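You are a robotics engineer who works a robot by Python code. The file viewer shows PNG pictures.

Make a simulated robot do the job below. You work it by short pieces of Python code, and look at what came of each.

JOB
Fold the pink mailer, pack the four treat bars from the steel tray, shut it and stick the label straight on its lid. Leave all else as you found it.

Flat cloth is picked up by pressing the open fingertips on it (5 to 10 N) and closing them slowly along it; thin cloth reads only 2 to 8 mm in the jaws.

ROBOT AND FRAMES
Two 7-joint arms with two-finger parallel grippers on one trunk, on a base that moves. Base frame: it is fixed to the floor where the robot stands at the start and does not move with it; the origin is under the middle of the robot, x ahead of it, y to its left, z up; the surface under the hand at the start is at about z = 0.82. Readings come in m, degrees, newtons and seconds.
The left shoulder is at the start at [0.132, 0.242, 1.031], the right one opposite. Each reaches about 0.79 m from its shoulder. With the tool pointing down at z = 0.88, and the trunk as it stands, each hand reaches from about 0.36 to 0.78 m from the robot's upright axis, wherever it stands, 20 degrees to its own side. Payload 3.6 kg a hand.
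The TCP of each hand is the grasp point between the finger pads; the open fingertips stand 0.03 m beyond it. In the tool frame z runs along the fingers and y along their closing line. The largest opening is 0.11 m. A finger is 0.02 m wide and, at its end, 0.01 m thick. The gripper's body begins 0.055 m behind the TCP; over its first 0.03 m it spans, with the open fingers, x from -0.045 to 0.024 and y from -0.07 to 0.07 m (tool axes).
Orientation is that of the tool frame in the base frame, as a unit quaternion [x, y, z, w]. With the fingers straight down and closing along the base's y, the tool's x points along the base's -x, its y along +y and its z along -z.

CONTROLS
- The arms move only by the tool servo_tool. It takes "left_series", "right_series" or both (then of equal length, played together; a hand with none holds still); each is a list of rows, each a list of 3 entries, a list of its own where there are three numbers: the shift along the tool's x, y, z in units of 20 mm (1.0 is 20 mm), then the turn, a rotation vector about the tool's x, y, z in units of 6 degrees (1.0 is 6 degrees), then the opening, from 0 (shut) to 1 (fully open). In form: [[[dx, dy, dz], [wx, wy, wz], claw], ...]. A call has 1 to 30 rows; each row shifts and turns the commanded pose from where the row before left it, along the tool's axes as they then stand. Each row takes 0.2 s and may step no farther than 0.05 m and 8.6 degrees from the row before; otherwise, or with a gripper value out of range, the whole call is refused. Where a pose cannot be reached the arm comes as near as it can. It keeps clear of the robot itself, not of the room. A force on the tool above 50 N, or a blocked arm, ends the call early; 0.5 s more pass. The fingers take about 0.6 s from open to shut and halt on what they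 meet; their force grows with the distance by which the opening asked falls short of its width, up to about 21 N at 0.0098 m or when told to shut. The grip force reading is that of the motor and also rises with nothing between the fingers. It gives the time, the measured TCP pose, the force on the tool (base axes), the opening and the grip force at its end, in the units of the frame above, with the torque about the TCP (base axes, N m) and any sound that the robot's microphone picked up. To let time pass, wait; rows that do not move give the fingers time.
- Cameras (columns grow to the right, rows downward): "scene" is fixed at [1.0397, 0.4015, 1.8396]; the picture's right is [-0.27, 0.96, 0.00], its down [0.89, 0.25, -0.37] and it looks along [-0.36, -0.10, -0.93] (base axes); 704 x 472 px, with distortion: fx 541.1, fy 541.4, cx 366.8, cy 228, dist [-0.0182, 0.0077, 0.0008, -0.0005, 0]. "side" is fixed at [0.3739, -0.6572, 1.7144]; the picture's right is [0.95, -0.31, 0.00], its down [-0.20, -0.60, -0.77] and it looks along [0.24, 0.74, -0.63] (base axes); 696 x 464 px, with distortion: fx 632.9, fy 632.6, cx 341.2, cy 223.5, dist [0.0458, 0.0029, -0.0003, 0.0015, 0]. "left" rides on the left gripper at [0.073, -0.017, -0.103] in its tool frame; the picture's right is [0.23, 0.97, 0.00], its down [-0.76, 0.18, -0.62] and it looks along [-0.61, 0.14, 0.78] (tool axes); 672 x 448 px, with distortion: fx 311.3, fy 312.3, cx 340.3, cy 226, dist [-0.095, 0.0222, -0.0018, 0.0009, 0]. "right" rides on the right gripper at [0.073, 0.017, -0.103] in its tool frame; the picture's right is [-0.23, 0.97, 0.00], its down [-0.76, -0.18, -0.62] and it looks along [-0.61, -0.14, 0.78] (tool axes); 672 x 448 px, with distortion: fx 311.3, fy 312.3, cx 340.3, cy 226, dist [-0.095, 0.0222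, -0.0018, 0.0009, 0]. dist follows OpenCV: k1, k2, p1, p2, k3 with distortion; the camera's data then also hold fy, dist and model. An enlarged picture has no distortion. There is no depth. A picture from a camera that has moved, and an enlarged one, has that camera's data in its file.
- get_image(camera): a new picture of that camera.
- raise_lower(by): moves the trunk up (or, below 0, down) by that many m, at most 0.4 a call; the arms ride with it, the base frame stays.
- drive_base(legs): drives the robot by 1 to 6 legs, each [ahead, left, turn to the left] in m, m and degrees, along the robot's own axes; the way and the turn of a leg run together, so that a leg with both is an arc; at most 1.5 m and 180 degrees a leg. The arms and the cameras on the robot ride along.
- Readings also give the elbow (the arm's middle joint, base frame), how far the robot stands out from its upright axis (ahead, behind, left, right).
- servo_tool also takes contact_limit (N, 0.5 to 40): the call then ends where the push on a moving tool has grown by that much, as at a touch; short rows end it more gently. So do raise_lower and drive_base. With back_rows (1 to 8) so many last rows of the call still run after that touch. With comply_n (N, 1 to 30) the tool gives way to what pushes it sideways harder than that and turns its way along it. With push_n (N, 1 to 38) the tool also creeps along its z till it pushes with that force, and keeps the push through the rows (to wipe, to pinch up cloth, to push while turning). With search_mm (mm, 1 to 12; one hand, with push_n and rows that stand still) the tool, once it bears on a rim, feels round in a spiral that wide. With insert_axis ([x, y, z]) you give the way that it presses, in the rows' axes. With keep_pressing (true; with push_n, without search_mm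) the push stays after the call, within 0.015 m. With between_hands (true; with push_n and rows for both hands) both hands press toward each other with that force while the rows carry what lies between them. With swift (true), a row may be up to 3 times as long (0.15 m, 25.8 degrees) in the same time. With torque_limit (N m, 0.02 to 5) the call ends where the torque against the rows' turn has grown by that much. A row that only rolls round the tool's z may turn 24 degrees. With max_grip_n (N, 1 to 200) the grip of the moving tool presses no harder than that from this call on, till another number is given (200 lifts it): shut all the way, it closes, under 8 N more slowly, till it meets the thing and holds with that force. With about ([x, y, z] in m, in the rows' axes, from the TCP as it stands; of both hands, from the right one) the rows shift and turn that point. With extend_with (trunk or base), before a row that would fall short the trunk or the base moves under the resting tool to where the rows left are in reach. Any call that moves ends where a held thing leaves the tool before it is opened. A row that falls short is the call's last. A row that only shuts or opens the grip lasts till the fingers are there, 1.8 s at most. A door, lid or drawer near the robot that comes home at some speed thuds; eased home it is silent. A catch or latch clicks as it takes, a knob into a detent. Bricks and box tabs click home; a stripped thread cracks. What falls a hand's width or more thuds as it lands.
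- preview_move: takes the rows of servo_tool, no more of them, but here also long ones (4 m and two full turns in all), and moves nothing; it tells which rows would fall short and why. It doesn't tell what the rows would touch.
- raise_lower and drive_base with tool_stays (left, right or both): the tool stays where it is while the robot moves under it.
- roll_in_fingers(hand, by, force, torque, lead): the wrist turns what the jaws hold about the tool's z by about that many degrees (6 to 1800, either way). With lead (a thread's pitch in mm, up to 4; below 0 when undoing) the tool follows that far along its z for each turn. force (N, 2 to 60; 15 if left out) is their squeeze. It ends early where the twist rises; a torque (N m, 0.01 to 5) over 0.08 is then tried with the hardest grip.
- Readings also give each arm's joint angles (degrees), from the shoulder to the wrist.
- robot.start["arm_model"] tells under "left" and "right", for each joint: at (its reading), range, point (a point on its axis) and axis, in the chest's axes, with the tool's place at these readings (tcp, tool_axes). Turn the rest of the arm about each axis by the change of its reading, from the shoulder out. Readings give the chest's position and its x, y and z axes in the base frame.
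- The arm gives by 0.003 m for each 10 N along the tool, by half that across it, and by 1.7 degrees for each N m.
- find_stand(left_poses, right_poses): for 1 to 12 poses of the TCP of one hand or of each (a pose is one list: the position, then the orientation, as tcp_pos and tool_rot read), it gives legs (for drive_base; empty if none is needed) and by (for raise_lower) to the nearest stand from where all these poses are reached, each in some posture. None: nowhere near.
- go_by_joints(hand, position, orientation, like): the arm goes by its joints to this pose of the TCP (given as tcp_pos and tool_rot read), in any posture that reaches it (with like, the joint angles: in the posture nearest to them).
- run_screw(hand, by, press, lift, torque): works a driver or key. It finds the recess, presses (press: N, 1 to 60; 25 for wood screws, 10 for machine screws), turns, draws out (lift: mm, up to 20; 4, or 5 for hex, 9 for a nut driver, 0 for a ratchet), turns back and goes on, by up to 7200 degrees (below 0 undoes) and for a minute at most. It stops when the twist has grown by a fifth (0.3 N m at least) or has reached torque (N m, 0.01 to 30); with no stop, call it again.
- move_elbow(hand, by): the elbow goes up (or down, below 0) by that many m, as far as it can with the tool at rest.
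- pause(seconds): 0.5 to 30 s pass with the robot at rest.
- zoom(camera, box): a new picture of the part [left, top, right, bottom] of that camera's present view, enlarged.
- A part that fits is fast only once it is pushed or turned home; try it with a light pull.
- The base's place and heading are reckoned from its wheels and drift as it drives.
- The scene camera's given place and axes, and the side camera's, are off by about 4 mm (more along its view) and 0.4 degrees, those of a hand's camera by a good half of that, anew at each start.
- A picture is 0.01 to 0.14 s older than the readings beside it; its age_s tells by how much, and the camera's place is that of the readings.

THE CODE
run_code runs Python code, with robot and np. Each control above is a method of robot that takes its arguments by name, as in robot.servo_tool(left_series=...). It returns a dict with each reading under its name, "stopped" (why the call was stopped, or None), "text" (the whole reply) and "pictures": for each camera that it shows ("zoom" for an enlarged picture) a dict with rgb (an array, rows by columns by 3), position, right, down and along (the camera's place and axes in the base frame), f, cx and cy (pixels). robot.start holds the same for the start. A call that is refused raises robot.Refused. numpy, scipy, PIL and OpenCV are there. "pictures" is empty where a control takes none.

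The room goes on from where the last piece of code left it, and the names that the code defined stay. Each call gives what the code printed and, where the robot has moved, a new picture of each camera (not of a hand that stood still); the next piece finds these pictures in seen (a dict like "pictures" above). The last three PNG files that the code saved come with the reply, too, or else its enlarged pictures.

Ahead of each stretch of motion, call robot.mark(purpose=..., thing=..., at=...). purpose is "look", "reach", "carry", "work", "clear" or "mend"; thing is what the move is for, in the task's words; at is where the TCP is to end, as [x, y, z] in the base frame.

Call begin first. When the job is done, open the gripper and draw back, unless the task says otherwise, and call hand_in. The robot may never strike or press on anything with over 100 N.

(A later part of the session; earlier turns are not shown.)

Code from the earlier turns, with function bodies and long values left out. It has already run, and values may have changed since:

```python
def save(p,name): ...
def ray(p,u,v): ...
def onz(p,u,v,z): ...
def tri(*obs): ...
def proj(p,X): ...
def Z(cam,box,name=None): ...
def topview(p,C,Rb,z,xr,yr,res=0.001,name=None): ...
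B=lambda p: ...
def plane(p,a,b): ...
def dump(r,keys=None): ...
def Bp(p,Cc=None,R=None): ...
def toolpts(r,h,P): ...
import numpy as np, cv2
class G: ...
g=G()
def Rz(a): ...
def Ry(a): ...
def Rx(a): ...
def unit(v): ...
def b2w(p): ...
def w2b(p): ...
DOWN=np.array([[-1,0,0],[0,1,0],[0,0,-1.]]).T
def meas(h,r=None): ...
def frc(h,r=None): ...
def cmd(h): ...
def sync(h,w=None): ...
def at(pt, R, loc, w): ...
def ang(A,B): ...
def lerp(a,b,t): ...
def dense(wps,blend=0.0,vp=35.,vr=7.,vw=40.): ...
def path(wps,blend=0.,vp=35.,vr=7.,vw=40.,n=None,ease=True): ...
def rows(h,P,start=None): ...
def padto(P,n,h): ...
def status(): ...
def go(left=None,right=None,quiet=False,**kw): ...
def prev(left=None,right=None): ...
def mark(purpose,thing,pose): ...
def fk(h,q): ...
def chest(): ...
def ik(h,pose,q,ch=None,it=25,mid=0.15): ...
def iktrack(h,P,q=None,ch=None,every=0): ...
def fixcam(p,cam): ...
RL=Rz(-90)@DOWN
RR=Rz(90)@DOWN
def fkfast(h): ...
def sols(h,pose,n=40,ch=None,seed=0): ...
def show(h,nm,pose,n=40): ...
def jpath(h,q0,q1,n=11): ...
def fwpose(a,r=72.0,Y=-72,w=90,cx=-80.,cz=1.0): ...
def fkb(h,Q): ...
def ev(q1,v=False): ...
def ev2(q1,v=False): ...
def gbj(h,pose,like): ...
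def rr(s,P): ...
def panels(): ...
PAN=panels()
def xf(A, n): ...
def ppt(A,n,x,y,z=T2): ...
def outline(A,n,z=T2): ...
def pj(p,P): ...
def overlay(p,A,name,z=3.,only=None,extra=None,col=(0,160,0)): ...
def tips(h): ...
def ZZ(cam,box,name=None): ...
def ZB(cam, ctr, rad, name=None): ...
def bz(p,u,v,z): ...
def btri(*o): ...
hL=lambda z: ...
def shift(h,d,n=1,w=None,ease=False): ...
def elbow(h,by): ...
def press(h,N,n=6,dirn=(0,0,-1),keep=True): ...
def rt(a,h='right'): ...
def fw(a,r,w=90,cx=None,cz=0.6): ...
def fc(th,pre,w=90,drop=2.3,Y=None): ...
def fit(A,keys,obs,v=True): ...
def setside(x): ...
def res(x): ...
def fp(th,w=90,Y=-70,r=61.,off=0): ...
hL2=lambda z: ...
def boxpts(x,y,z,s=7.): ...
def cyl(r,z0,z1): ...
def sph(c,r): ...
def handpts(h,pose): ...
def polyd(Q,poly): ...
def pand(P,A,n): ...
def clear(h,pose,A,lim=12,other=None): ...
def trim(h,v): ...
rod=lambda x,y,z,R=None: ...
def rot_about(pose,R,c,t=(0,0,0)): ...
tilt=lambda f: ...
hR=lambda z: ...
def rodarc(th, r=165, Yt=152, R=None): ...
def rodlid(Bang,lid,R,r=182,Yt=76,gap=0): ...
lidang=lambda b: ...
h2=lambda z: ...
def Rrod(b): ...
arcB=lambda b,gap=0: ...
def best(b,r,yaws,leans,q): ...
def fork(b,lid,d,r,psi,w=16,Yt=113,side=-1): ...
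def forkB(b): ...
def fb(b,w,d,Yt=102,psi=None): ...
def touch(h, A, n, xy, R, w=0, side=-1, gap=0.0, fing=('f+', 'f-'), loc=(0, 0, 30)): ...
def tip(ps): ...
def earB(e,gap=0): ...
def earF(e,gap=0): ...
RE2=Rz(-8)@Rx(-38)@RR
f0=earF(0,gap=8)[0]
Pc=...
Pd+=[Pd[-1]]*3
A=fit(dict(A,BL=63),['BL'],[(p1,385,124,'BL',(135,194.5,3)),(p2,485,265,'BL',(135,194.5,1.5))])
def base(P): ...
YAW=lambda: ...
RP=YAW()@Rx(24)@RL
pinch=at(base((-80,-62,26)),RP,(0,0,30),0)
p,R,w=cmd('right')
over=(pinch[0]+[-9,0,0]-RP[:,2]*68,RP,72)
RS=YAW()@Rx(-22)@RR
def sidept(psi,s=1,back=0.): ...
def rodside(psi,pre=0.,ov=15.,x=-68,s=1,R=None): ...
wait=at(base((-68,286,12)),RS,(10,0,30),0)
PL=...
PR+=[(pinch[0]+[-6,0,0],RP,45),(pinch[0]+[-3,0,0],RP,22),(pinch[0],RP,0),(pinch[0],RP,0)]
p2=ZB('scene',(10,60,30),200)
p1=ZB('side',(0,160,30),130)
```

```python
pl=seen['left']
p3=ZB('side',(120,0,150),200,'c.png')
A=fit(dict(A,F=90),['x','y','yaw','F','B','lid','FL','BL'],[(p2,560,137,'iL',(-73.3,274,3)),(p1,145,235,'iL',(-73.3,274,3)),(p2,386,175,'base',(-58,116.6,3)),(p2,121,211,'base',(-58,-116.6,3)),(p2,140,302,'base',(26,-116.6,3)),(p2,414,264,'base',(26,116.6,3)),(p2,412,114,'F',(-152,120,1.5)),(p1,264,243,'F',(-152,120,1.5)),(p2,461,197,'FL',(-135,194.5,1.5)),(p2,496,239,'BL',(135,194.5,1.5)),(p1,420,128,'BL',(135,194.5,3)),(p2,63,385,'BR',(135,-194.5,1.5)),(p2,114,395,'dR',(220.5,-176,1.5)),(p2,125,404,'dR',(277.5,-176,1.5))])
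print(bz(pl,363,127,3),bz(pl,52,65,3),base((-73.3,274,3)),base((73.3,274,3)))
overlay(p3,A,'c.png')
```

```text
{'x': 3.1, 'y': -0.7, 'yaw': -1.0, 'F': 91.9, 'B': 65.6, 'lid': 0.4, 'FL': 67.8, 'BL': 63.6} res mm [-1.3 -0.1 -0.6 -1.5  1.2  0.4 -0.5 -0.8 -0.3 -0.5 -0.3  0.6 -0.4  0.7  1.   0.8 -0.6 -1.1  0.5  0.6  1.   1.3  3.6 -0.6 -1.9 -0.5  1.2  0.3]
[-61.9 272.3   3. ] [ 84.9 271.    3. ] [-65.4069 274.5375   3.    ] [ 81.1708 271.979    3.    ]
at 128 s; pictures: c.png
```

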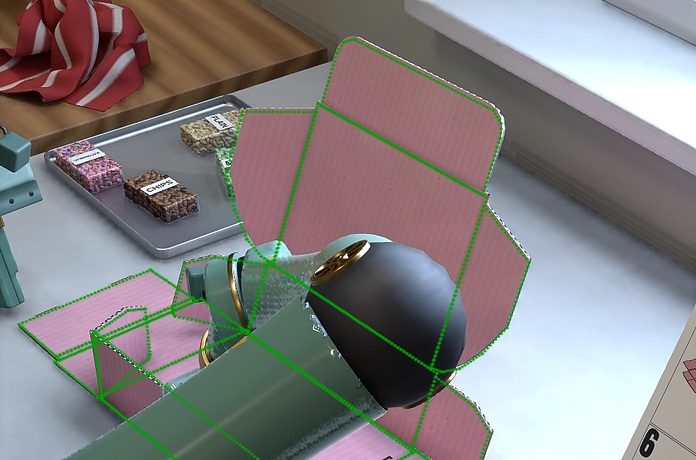

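```python
pin0=cmd('right');pv=base((-80,-277,0))
tl=lambda f:rot_about(pin0,YAW()@Rx(3.5*f)@YAW().T,pv,(0,0,1.5*min(1,3*f)))
trim('left',(0,0.5,1))
Tin=lambda y,z=10.5:at(base((-68,y,z)),RS,(10,0,30),0)
PR=[tl(f) for f in(.25,.6,.9,1,1,1,1,.85,.6,.35,.12,0,0)]
PL=[Tin(286,11.5),Tin(285),Tin(284),Tin(280),Tin(273),Tin(268),Tin(266),Tin(265.5),Tin(265),Tin(264.5),Tin(264),Tin(263.5),Tin(263.5)]
mark('reach','left side panel of the pink mailer',PL[-1])
go(PL,PR)
p1=ZB('side',(0,200,30),110);overlay(p1,A,'b.png',only=['oL','iL'])
p2=ZB('scene',(0,200,30),110);overlay(p2,A,'a.png',only=['oL','iL'])
```

```text
left tcp [-61.2 286.   34.7] err [-1.3  1.6  0.1] rot err [ 0.5 -0.   0. ] F,T [-0.1  0.4 -0.2] [0.03 0.03 0.01] w 0.0 14.5 q [96.9, 89.9, -78.2, 124.1, -100.3, 92.1, -80.7] elb [-303.  515.  209.]
right tcp [-74.  -73.7  53.8] err [-1.4  0.3  0.4] rot err [-1.1 -0.2  0.1] F,T [-1.8  0.4  3.7] [ 0.31 -0.09  0.06] w 0.003 20.8 q [142.5, 21.7, -123.4, 119.8, -73.0, 43.6, -27.7] elb [-160. -391.  365.]
t 130.4 stopped None chest [-400.  -32.  216.] ["left joints allow a turn about the tool's z of: [90.0, -250.0]", "right joints allow a turn about the tool's z of: [250.0, -140.0]"]
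at 130 s; pictures: scene, left, side, b.png, a.png
```

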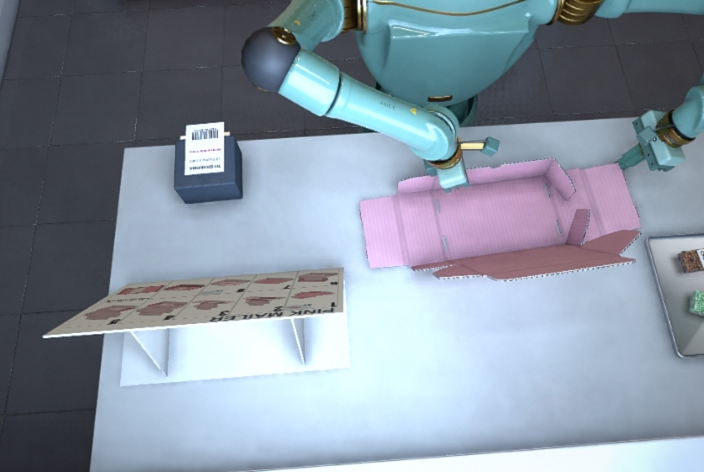

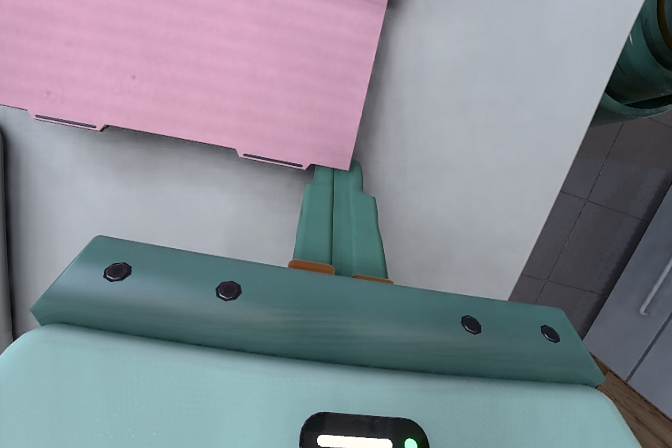

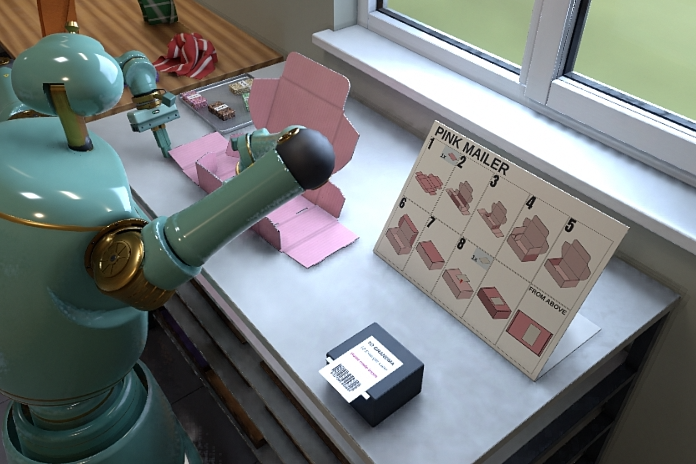

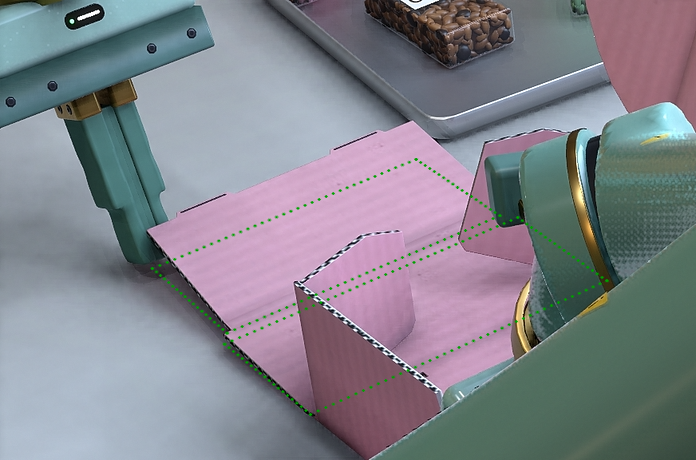

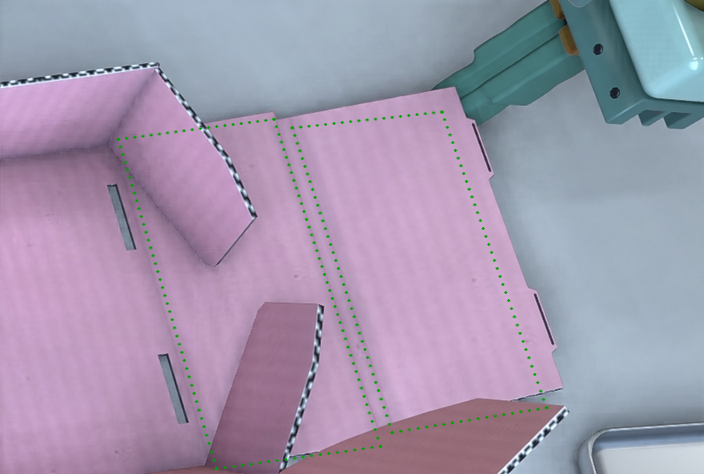

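```python
press('right',14,n=4)
P=[rodside(a,pre=2.5) for a in(21,25,31,37,44,51,58,65,70,70,70)]
mark('work','fold the left inner flap of the pink mailer',P[-1])
go(left=P)
AA=dict(A,sL=35,iL=35)
p1=ZB('side',(-40,200,30),60);overlay(p1,AA,'b.png',only=['oL','sL','iL'])
p2=ZB('scene',(0,200,30),110);overlay(p2,AA,'a.png',only=['oL','sL','iL'])
```

```text
left tcp [-62.6 285.8  36.3] err [-2.6  1.3  1.7] rot err [ 0.7 -0.   0.1] F,T [ 1.1  2.7 -0.5] [ 0.04  0.   -0.01] w 0.0 14.7 q [96.9, 89.9, -78.1, 124.2, -100.3, 92.2, -80.7] elb [-301.  513.  212.]
right tcp [-73.9 -73.8  53.8] err [-1.3  0.2  0.4] rot err [-1.2 -0.1  0.1] F,T [-1.6 -0.7 14.7] [-0.09 -0.05  0.05] w 0.003 21.3 q [142.3, 21.8, -123.3, 119.6, -72.9, 43.9, -28.1] elb [-155. -388.  363.]
t 131.7 stopped None chest [-400.  -32.  216.] ["right joints allow a turn about the tool's z of: [250.0, -140.0]"]
left tcp [-62.9 240.7  81. ] err [-2.2 -0.7  0.2] rot err [ 0.6 -0.1  0. ] F,T [-0.3  2.2  0.6] [-0.    0.01 -0.01] w 0.0 14.6 q [101.2, 83.6, -72.4, 127.5, -100.7, 99.4, -71.8] elb [-270.  505.  213.]
right tcp [-74.  -73.8  53.8] err [-1.4  0.2  0.4] rot err [-1.2 -0.3  0.2] F,T [-1.9 -0.3 13. ] [-0.09 -0.11  0.02] w 0.003 20.5 q [142.4, 21.7, -123.4, 119.8, -73.1, 43.6, -27.8] elb [-155. -388.  363.]
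t 134.1 stopped None chest [-400.  -32.  216.] ["left joints allow a turn about the tool's z of: [100.0, -240.0]"]
at 134 s; pictures: scene, left, side, b.png, a.png
```

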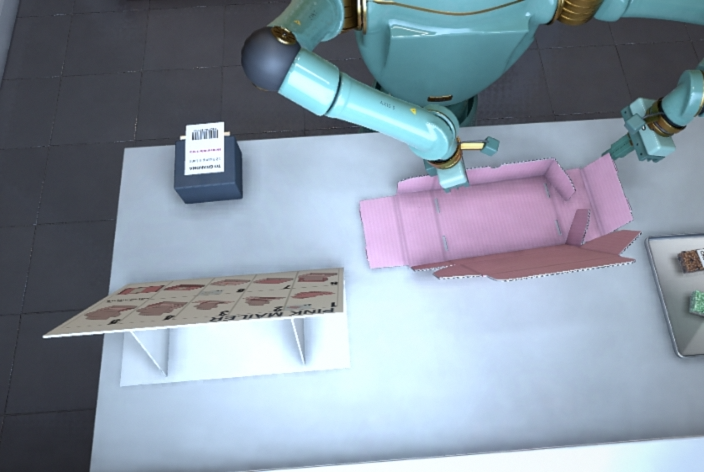

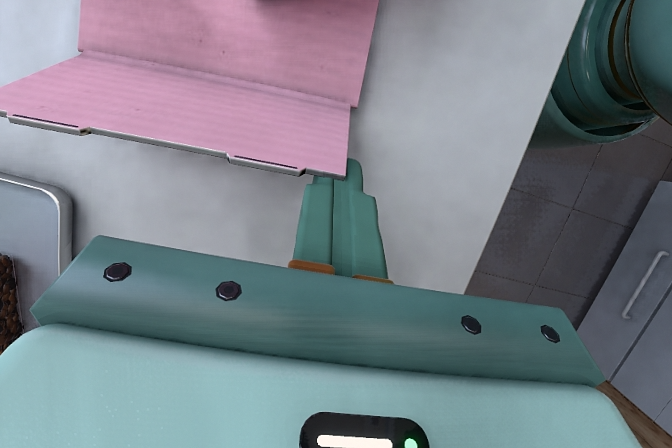

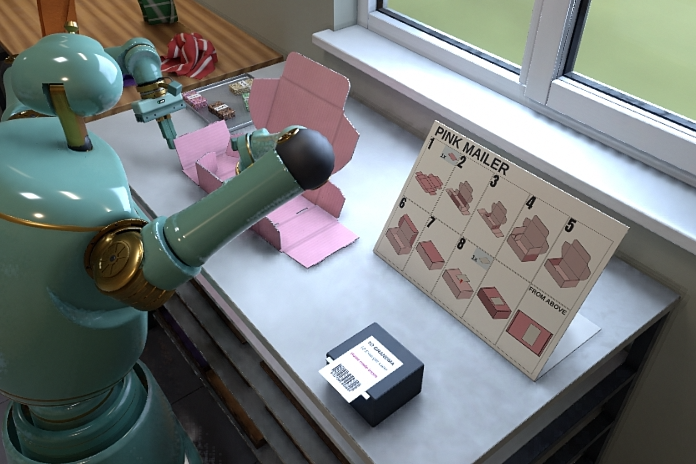

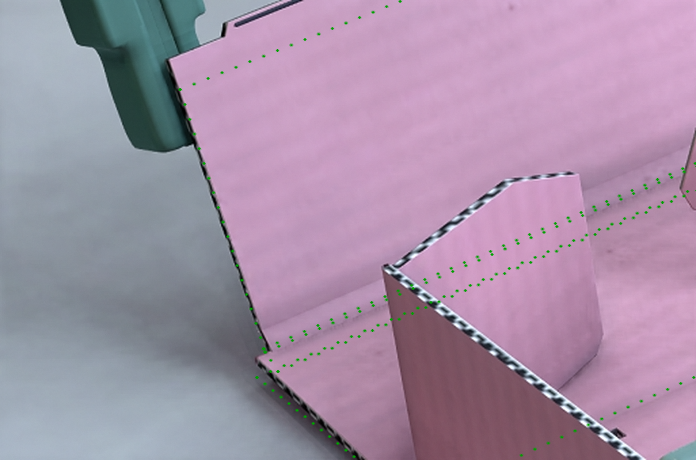

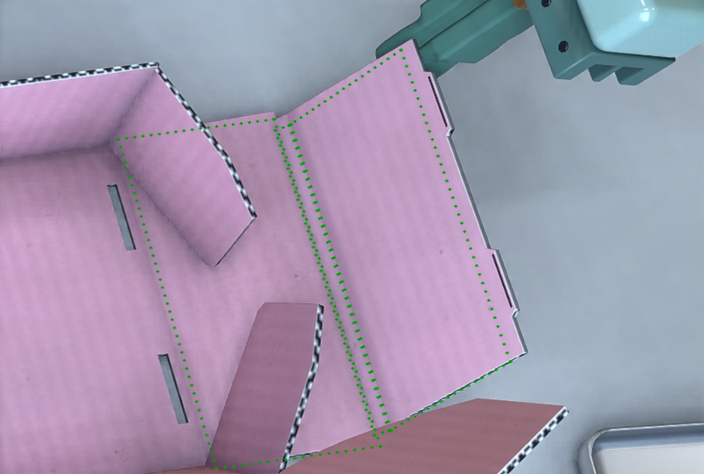

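```python
trim('left',(-1.8,0.3,0.5))
P=[rodside(a,pre=1,ov=17,x=-66) for a in(76,85,95,105,115,125,134,142,147,150,150,150,150,150)]
mark('work','fold the left inner flap of the pink mailer',P[-1])
go(left=P)
AA=dict(A,sL=75,iL=75)
p1=ZB('side',(-50,180,25),45);overlay(p1,AA,'b.png',only=['oL','sL','iL'],z=1.5)
p2=ZB('scene',(0,180,30),110);overlay(p2,AA,'a.png',only=['oL','sL','iL'],z=1.5)
```

```text
left tcp [-58.4 173.7  59.8] err [ 1.5  0.1 -0.3] rot err [ 0.6 -0.1  0. ] F,T [-0.6  2.1  0.7] [ 0.03 -0.03 -0.03] w 0.0 14.4 q [104.2, 72.9, -79.3, 130.8, -103.9, 91.9, -55.7] elb [-213.  486.  204.]
right tcp [-73.6 -73.8  53.8] err [-1.   0.2  0.4] rot err [-1.2 -0.1  0.1] F,T [-0.9 -1.2 13. ] [-0.07  0.02  0.06] w 0.003 21.4 q [142.5, 21.8, -123.2, 119.7, -72.8, 44.0, -28.0] elb [-156. -392.  364.]
t 137.0 stopped None chest [-401.  -32.  215.] ["left joints allow a turn about the tool's z of: [110.0, -230.0]"]
at 137 s; pictures: scene, left, side, b.png, a.png
```

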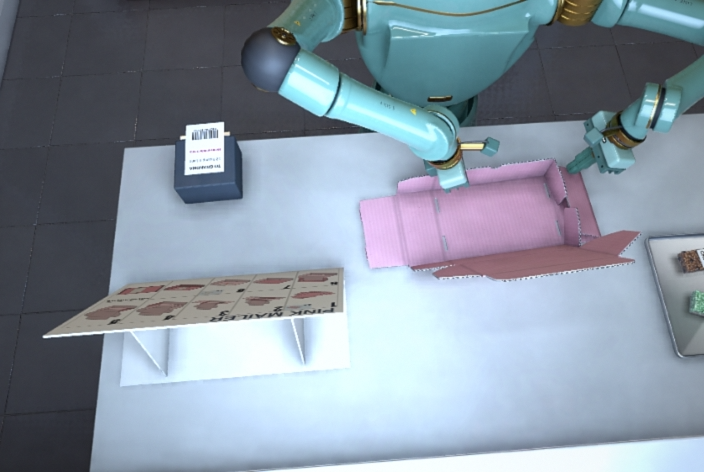

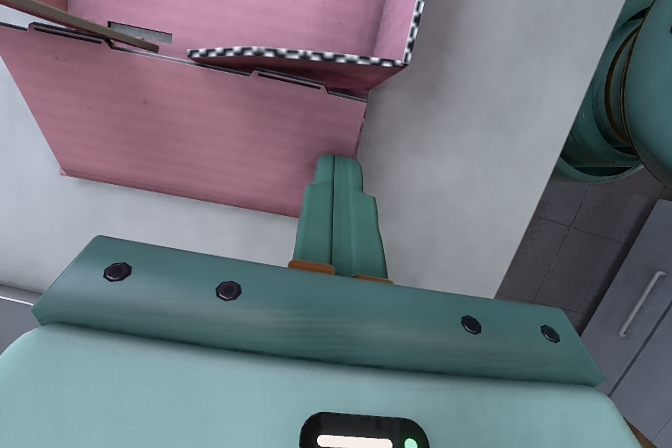

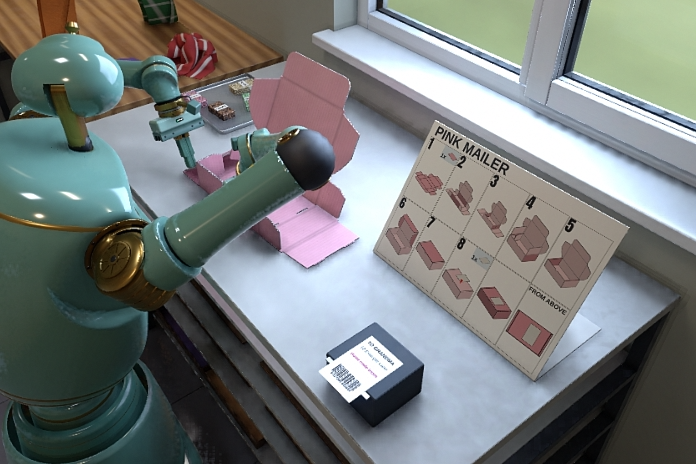

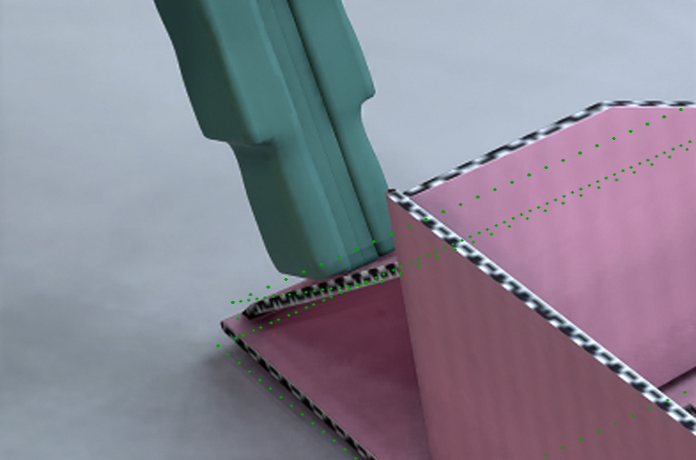

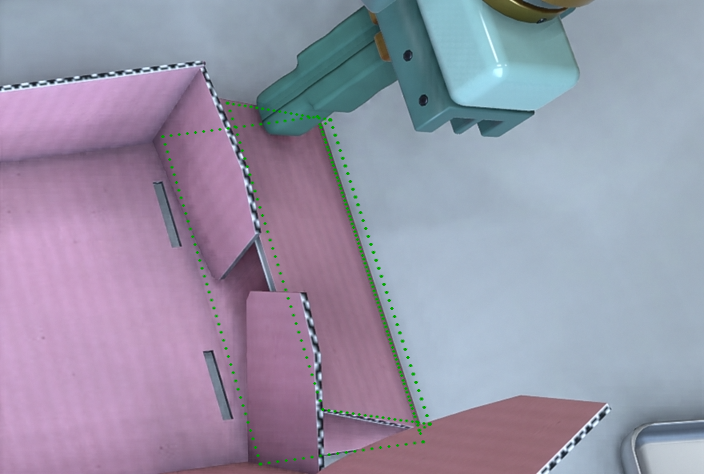

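```python
p2=ZB('scene',(80,185,15),28);save(p2,'a.png')
p1=ZB('side',(-72,190,15),20);save(p1,'b.png')
p3=ZZ('left',[30,140,130,210],'c.png')
for be in(75,100,130): print(be,pj(p1,[ppt(dict(A,oL=4,sL=be,iL=150-be),n,*f) for n,f in(('oL',(-80.5,197)),('sL',(-75,197)),('sL',(-75,204)),('iL',(-75,224)))]).round(0).tolist(),pj(p2,[ppt(dict(A,oL=4,sL=be,iL=150-be),n,*f) for n,f in(('oL',(80.5,197)),('sL',(75,197)),('sL',(75,204)),('iL',(75,224)))]).round(0).tolist())
```

```text
75 [[332.0, 267.0], [362.0, 254.0], [351.0, 215.0], [402.0, 217.0]] [[419.0, 302.0], [406.0, 263.0], [437.0, 243.0], [331.0, 237.0]]
100 [[332.0, 267.0], [362.0, 254.0], [361.0, 223.0], [412.0, 225.0]] [[419.0, 302.0], [406.0, 263.0], [415.0, 246.0], [309.0, 240.0]]
130 [[332.0, 267.0], [362.0, 254.0], [373.0, 241.0], [424.0, 243.0]] [[419.0, 302.0], [406.0, 263.0], [386.0, 254.0], [280.0, 248.0]]
at 137 s; pictures: a.png, b.png, c.png
```

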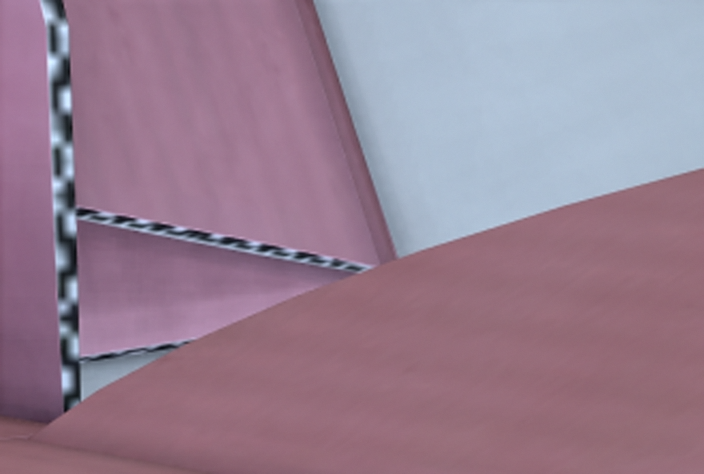

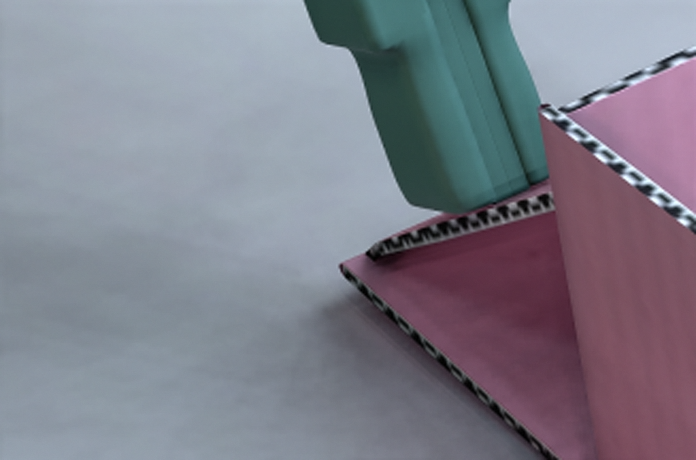

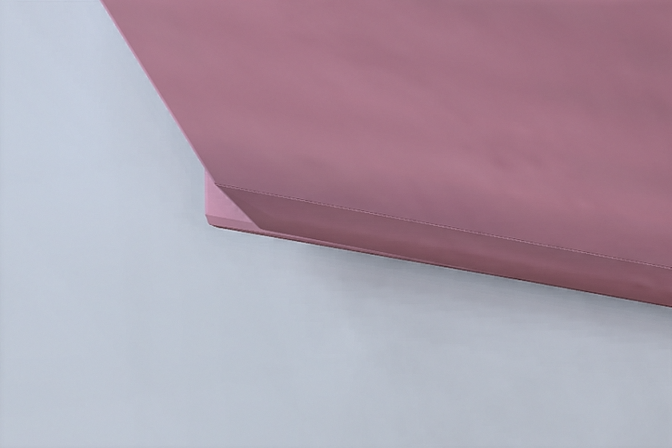

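```python
def onx(p,u,v,x):
    o,d=ray(p,u,v);o=w2b(o);d=d@g.R;R,t=xf(A,'base');o=(o-t)@R;d=d@R;return (o+d*(x-o[0])/d[0]).round(1)
a,b,c=[onx(p3,*uv,75) for uv in((262,229),(216,184),(100,0))];print(a,b,c,onx(p3,206,216,80.5),onx(p3,207,225,80.5))
an=lambda v:round(float(np.degrees(np.arctan2(v[2],v[1]))),1)
print('strip',an(b-a),np.linalg.norm(b-a),'inner',an(c-b))
a,b,c=[onx(p1,*uv,-75) for uv in((367,254),(379,241),(549,194))];print(a,b,c,'strip',an(b-a),np.linalg.norm(b-a),'inner',an(c-b),onx(p1,341,266,-80.5))
```

```text
[ 75.  190.8  16.1] [ 75.  186.3  20.6] [ 75.  170.8  30.3] [ 80.5 191.   14.8] [ 80.5 191.8  14.7]
strip 135.0 6.363961030678928 inner 148.0
[-75.  195.3   7.4] [-75.  190.1  12.5] [-75.  128.7  52.7] strip 135.6 7.283543093852069 inner 146.8 [-80.5 193.8   8.3]
at 137 s; pictures: none, as the robot has not moved
```

```python
trim('left',(1,0,0))
def flat(psi):
    AA=dict(A,oL=0,sL=135,iL=psi-135);return touch('left',AA,'iL',(-63,246),RS,side=-1),AA
c=cmd('left')
for a in(150,160,170,178): print(a,tip(flat(a)[0]),ppt(flat(a)[1],'iL',0,274).round(0),clear('left',flat(a)[0],flat(a)[1],6))
print(tip(c))
P=path([c,flat(160)[0],flat(170)[0],flat(178)[0]],vp=7);P+=[P[-1]]*4
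mark('work','fold the left inner flap of the pink mailer',P[-1])
go(left=P)
p1=ZB('side',(-72,180,15),30);save(p1,'b.png')
p2=ZB('scene',(0,160,30),110);overlay(p2,flat(178)[1],'a.png',only=['oL','sL','iL'],z=1.5)
```

```text
150 [-57. 157.  30.] [  5. 131.  41.] {'f+:iL': -0.0, 'f-:iL': -0.0}
160 [-57. 154.  23.] [  5. 126.  30.] {'f+:iL': -0.0, 'f-:iL': -0.0}
170 [-57. 152.  17.] [  5. 122.  19.] {'f+:iL': -0.0, 'f-:iL': -0.0}
178 [-57. 151.  13.] [  5. 121.   9.] {'f+:iL': 0.0, 'f-:iL': 0.0}
[-59. 162.  32.]
left tcp [-57.5 162.8  41.5] err [-0.4  1.   0.9] rot err [ 0.8 -0.2  0.1] F,T [ 0.2  5.9 10.7] [ 0.15 -0.    0.01] w 0.0 14.6 q [101.8, 70.9, -80.3, 131.1, -106.5, 89.2, -52.9] elb [-203.  483.  199.]
right tcp [-73.7 -73.9  53.8] err [-1.1  0.1  0.4] rot err [-1.2 -0.1  0.1] F,T [ 0.9 -1.5 12.5] [-0.14 -0.11 -0.03] w 0.003 21.2 q [142.5, 21.8, -123.3, 119.7, -73.0, 43.9, -27.9] elb [-156. -392.  364.]
t 139.1 stopped None chest [-401.  -31.  215.] ["left joints allow a turn about the tool's z of: [120.0, -230.0]"]
at 139 s; pictures: scene, left, side, b.png, a.png
```

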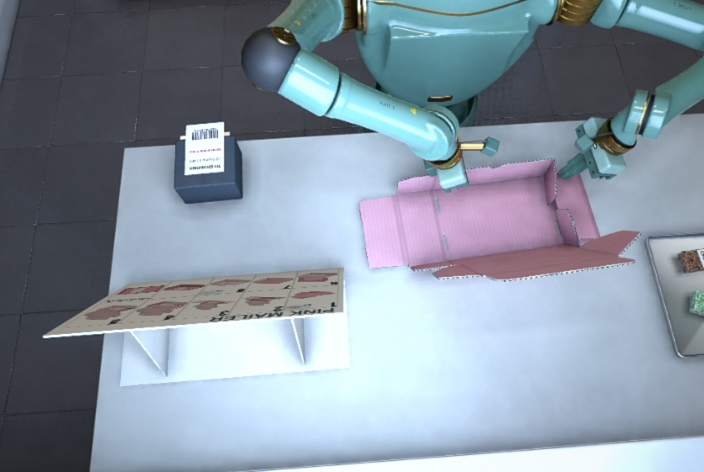

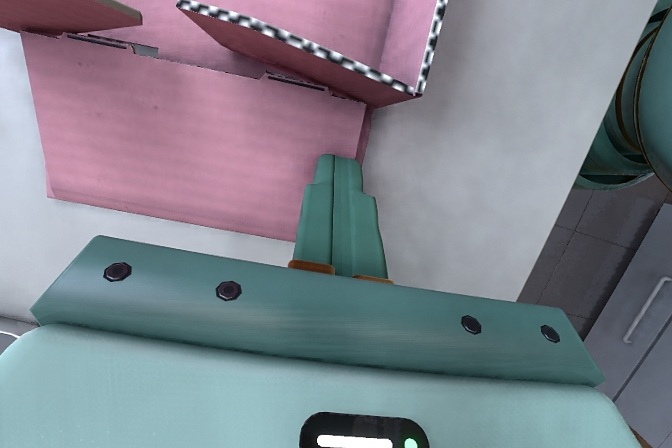

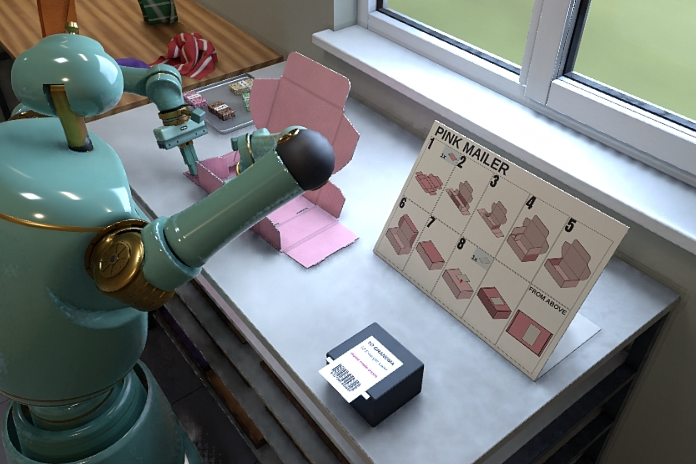

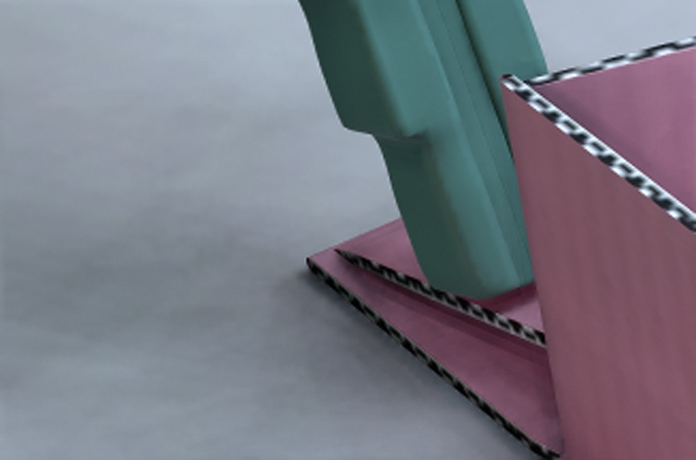

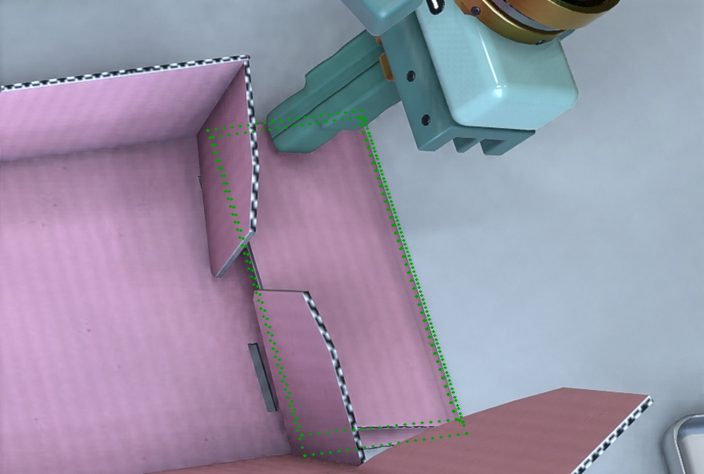

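```python
import inspect
import dis
print(PAN)
print(RS, RP, DOWN)
for h in ['left','right']: print(h, cmd(h), meas(h), frc(h))
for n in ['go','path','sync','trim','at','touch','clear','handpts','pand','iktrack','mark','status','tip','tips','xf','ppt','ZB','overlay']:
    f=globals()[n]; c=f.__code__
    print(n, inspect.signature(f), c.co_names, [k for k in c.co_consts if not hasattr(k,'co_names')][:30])
p1=ZB('scene',(0,60,30),220,'a1.png'); p2=ZB('side',(0,60,30),220,'a2.png')
p3=robot.get_image(camera='left')['pictures']['left']; save(p3,'a3.png')
```

```text
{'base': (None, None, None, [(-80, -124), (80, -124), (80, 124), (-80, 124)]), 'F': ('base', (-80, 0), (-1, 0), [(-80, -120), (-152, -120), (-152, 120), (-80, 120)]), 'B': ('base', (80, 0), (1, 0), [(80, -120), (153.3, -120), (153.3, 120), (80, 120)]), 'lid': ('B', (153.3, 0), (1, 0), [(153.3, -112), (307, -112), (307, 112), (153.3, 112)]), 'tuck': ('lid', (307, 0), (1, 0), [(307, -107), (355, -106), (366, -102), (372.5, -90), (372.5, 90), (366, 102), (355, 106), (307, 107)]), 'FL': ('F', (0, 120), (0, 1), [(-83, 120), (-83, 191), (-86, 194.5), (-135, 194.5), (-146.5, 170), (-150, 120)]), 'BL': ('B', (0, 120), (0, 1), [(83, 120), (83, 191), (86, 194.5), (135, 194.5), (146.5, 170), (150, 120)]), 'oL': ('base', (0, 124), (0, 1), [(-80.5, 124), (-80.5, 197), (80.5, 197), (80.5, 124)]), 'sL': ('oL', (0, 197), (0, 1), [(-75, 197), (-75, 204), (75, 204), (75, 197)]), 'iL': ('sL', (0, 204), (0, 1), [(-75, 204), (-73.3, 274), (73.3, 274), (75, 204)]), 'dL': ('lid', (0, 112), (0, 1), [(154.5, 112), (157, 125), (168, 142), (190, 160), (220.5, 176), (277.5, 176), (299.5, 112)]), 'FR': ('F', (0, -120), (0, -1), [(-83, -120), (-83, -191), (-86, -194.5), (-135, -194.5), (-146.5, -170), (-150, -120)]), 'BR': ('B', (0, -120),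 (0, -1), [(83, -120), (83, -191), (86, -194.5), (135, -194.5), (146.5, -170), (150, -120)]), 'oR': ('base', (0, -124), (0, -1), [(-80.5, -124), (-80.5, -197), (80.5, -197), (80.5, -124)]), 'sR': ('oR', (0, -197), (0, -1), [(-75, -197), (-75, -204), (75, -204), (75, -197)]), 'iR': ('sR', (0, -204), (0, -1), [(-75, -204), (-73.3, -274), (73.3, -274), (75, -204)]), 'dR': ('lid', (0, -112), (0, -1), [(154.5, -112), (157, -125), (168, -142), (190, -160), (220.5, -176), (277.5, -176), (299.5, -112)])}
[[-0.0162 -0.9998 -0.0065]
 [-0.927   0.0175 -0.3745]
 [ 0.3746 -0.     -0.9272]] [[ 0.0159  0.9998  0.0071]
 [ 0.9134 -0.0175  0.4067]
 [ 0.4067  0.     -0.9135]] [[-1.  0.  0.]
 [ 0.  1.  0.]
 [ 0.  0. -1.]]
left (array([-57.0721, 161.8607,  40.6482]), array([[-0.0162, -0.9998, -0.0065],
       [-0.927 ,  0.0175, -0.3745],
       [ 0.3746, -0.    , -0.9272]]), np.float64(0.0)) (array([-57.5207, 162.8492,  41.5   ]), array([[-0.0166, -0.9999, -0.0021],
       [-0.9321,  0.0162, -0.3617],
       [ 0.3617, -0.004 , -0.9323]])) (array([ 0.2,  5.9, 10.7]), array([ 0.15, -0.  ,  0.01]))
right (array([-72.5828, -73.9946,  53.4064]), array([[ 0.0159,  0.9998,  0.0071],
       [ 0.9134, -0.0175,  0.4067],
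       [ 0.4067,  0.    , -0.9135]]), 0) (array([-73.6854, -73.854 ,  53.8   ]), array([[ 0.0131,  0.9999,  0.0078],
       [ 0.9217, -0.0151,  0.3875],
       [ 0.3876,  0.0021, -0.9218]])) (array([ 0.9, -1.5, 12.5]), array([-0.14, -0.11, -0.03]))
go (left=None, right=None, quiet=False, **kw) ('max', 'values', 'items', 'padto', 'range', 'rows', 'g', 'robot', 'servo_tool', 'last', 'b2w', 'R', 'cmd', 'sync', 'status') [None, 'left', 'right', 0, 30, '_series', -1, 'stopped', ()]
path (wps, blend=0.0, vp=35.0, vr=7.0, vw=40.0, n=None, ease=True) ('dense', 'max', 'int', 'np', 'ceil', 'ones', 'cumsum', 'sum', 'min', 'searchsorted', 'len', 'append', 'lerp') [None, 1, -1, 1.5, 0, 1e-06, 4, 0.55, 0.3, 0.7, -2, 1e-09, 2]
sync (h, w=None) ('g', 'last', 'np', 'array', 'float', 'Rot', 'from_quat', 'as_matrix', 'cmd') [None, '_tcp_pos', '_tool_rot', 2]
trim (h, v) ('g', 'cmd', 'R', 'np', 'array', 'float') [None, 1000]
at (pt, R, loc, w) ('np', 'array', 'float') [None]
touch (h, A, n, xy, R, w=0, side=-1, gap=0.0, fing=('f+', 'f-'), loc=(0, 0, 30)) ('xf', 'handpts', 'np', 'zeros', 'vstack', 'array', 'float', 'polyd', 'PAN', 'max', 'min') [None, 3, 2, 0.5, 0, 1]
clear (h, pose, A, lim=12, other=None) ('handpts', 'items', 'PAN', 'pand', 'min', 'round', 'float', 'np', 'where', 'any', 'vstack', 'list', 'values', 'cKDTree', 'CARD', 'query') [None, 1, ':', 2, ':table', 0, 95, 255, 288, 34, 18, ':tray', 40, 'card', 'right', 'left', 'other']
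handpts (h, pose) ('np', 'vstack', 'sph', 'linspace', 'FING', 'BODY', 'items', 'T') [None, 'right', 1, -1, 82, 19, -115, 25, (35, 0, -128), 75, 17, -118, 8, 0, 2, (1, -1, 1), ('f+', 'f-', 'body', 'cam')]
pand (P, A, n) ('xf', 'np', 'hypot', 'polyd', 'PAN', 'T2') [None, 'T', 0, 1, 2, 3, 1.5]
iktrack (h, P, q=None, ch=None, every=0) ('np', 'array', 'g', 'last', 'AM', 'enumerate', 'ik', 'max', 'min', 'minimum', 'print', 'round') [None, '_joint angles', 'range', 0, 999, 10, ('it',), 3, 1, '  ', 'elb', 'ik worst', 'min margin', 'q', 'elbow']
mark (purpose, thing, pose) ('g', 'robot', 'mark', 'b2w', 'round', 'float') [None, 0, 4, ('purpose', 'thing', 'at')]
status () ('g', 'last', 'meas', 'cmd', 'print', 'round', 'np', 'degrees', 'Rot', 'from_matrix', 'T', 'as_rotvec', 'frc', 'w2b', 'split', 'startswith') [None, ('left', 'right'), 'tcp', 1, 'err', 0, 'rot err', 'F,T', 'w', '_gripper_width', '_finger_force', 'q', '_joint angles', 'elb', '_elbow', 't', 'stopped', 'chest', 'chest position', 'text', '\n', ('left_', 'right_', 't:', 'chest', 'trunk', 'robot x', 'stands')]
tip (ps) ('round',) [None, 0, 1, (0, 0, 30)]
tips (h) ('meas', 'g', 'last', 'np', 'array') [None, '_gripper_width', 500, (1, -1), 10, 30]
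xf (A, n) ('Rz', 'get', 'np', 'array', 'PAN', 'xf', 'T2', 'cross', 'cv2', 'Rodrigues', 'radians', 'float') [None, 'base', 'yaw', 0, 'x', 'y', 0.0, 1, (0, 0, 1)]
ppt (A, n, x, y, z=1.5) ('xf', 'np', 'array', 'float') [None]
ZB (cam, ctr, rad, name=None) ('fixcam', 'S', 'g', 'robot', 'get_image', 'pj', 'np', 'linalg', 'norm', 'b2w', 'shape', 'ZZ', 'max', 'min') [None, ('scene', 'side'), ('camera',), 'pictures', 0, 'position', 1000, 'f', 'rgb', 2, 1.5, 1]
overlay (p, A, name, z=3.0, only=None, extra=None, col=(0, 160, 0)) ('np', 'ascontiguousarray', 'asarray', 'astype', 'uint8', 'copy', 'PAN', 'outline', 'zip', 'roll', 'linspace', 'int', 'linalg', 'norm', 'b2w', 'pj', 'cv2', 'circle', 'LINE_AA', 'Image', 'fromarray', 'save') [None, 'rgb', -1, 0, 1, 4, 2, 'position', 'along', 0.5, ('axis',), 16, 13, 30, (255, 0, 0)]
at 139 s; pictures: a1.png, a2.png, a3.png
```

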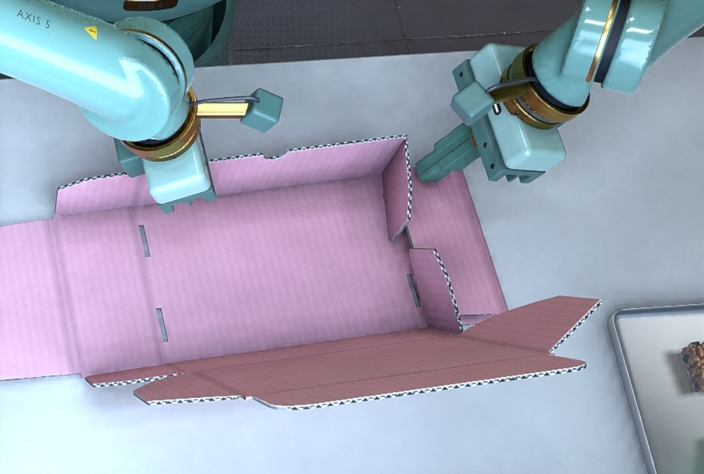

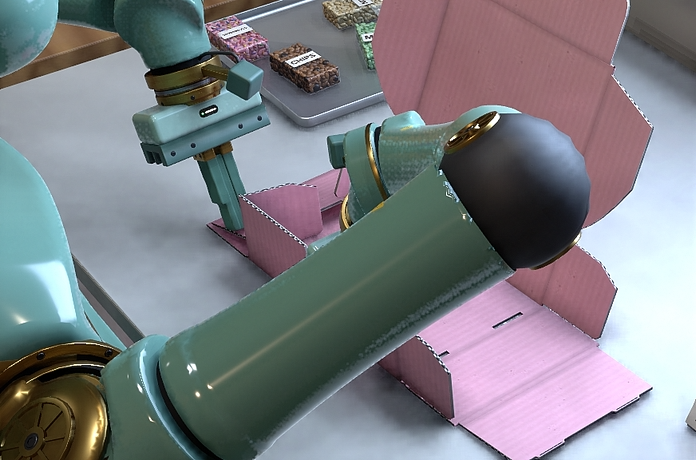

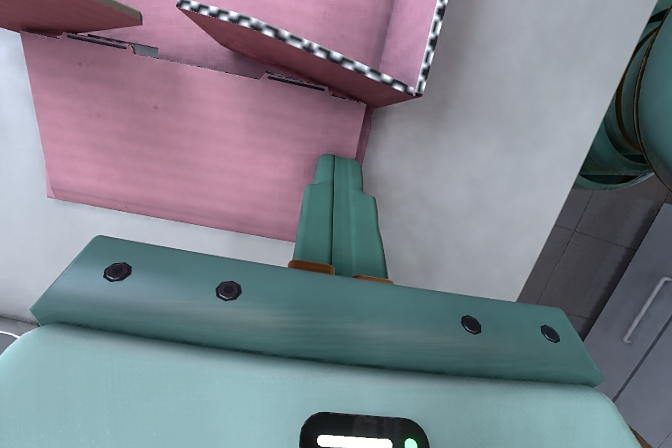

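```python
print(pin0, pv)
def LP(lam,s=1): return YAW()@Rx(-s*lam)@DOWN
def strad(y,z,w,lam,x=-40,s=1):
    # outer pad's tip edge at base coords (x, s*y, z)
    return at(base((x,s*y,z)),LP(lam,s),(0,s*w/2,30),w)
print(LP(30).round(2))
c0=cmd('left')
W=[c0]+[flat(p)[0] for p in (170,160)]+[rodside(p,ov=17,x=-66) for p in (150,135,120,105,90,78)]
for w in W: print(tip(w))
mid=lerp(rodside(78,ov=17,x=-66),strad(228,70,110,30),0.45); mid=(mid[0]+np.array([0,18,38]),mid[1],25)
W+=[mid,strad(232,62,110,30)]
P=path(W,blend=10,vp=22,vr=7)
print(len(P))
A2=dict(A,oL=0,sL=70,iL=22)
for p in P[-16:]: print(tip(p),round(p[2]),clear('left',p,A2,lim=12,other=cmd('right')))
q=iktrack('left',P)
P2=path([W[-1],strad(203,5.5,110,30),strad(192,5.5,110,30),strad(170,45,110,30),strad(125.5,60,110,25),strad(125.5,45,50,0),strad(125.5,20,10,0)])
iktrack('left',P+P2,every=4)
```

```text
(array([-72.5828, -73.9946,  53.4064]), array([[ 0.0159,  0.9998,  0.0071],
       [ 0.9134, -0.0175,  0.4067],
       [ 0.4067,  0.    , -0.9135]]), 0) [ -81.7221 -276.2616    0.    ]
[[-1.    0.02 -0.01]
 [ 0.02  0.87 -0.5 ]
 [ 0.   -0.5  -0.87]]
[-57. 151.  13.]
[-57. 152.  17.]
[-57. 154.  23.]
[-60. 163.  32.]
[-60. 173.  43.]
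[-60. 185.  50.]
[-59. 199.  55.]
[-59. 213.  56.]
[-59. 225.  54.]
19
[-59. 207.  55.] 0 {'f+:iL': -1.4, 'f-:iL': -1.4}
[-58. 224.  58.] 2 {}
[-56. 224.  67.] 6 {}
[-54. 224.  77.] 10 {}
[-52. 224.  86.] 14 {}
[-50. 223.  96.] 18 {}
[-48. 223. 104.] 23 {}
[-46. 220. 108.] 31 {}
[-44. 215. 107.] 41 {}
[-42. 210. 104.] 52 {}
[-41. 205. 101.] 64 {}
[-39. 200.  98.] 75 {}
[-37. 195.  95.] 87 {}
[-35. 189.  92.] 98 {}
[-34. 186.  90.] 107 {}
[-34. 184.  90.] 110 {}
left ik worst 0.0 min margin 13.4 q [ 108.   76.  -76.  121.  -92.   94. -159.] elbow [-232.  493.  216.]
   0 [ 102.   72.  -80.  130. -105.   90.  -55.] 0.0 0.0 elb [-209.  482.  202.]
   4 [107.  82. -78. 126. -99.  98. -74.] 0.0 0.0 elb [-263.  505.  214.]
   8 [ 111.   82.  -75.  123.  -97.  102. -102.] 0.0 0.0 elb [-260.  504.  220.]
   12 [ 111.   80.  -75.  122.  -94.  100. -128.] 0.0 0.0 elb [-250.  500.  221.]
   16 [ 109.   77.  -76.  121.  -92.   95. -152.] 0.0 0.0 elb [-236.  495.  217.]
   20 [ 103.   74.  -79.  124.  -95.   85. -153.] 0.0 0.0 elb [-221.  488.  204.]
   24 [ 113.   54.  -80.  123. -104.   95. -135.] 0.0 0.0 elb [-135.  424.  230.]
   28 [ 118.   47.  -94.  122. -117.  108. -135.] 0.0 0.0 elb [-112.  394.  248.]
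left ik worst 0.0 min margin 13.4 q [ 118.   48.  -95.  123. -118.  107. -136.] elbow [-115.  399.  244.]
at 139 s; pictures: none, as the robot has not moved
```

```python
mid=lerp(rodside(78,ov=17,x=-66),strad(228,70,110,30),0.45); mid=(mid[0]+np.array([0,16,30]),mid[1],28)
W=[c0]+[flat(p)[0] for p in (170,160)]+[rodside(p,ov=17,x=-66) for p in (150,135,120,105,90,78)]+[mid,strad(230,56,110,30)]
P=path(W,blend=10,vp=22,vr=7)
for p in P[-15:]: print(tip(p),round(p[2]),clear('left',p,A2,lim=10,other=cmd('right')))
mark('work','left side wall of the mailer',P[-1])
go(left=P)
p1=ZB('scene',(0,150,40),150,'a1.png'); p2=ZB('side',(0,170,40),150,'a2.png')
```

```text
[-58. 223.  57.] 2 {}
[-56. 224.  65.] 7 {}
[-54. 223.  73.] 11 {}
[-52. 222.  82.] 16 {}
[-50. 222.  90.] 20 {}
[-48. 221.  97.] 26 {}
[-46. 218. 100.] 33 {}
[-44. 213. 100.] 43 {}
[-42. 208.  97.] 54 {}
[-41. 203.  94.] 65 {}
[-39. 198.  92.] 77 {}
[-37. 193.  89.] 88 {}
[-35. 187.  86.] 99 {}
[-34. 184.  84.] 107 {}
[-34. 182.  84.] 110 {}
left tcp [-34.5 195.5 107.3] err [-1.  -1.8 -2.2] rot err [ 0.6  0.1 -0.1] F,T [0.6 0.2 0.6] [ 0.03  0.01 -0.03] w 0.1101 0.1 q [107.0, 76.1, -75.8, 121.9, -92.7, 93.5, -157.4] elb [-232.  493.  215.]
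right tcp [-73.7 -73.9  53.7] err [-1.1  0.1  0.3] rot err [-1.2 -0.1  0.1] F,T [ 0.  -0.2 13.5] [-0.17 -0.06 -0.04] w 0.003 20.9 q [142.5, 21.8, -123.3, 119.8, -73.0, 43.8, -27.8] elb [-156. -389.  365.]
t 143.2 stopped None chest [-401.  -32.  216.] ["left joints allow a turn about the tool's z of: [10.0, -330.0]"]
at 143 s; pictures: scene, left, side, a1.png, a2.png
```

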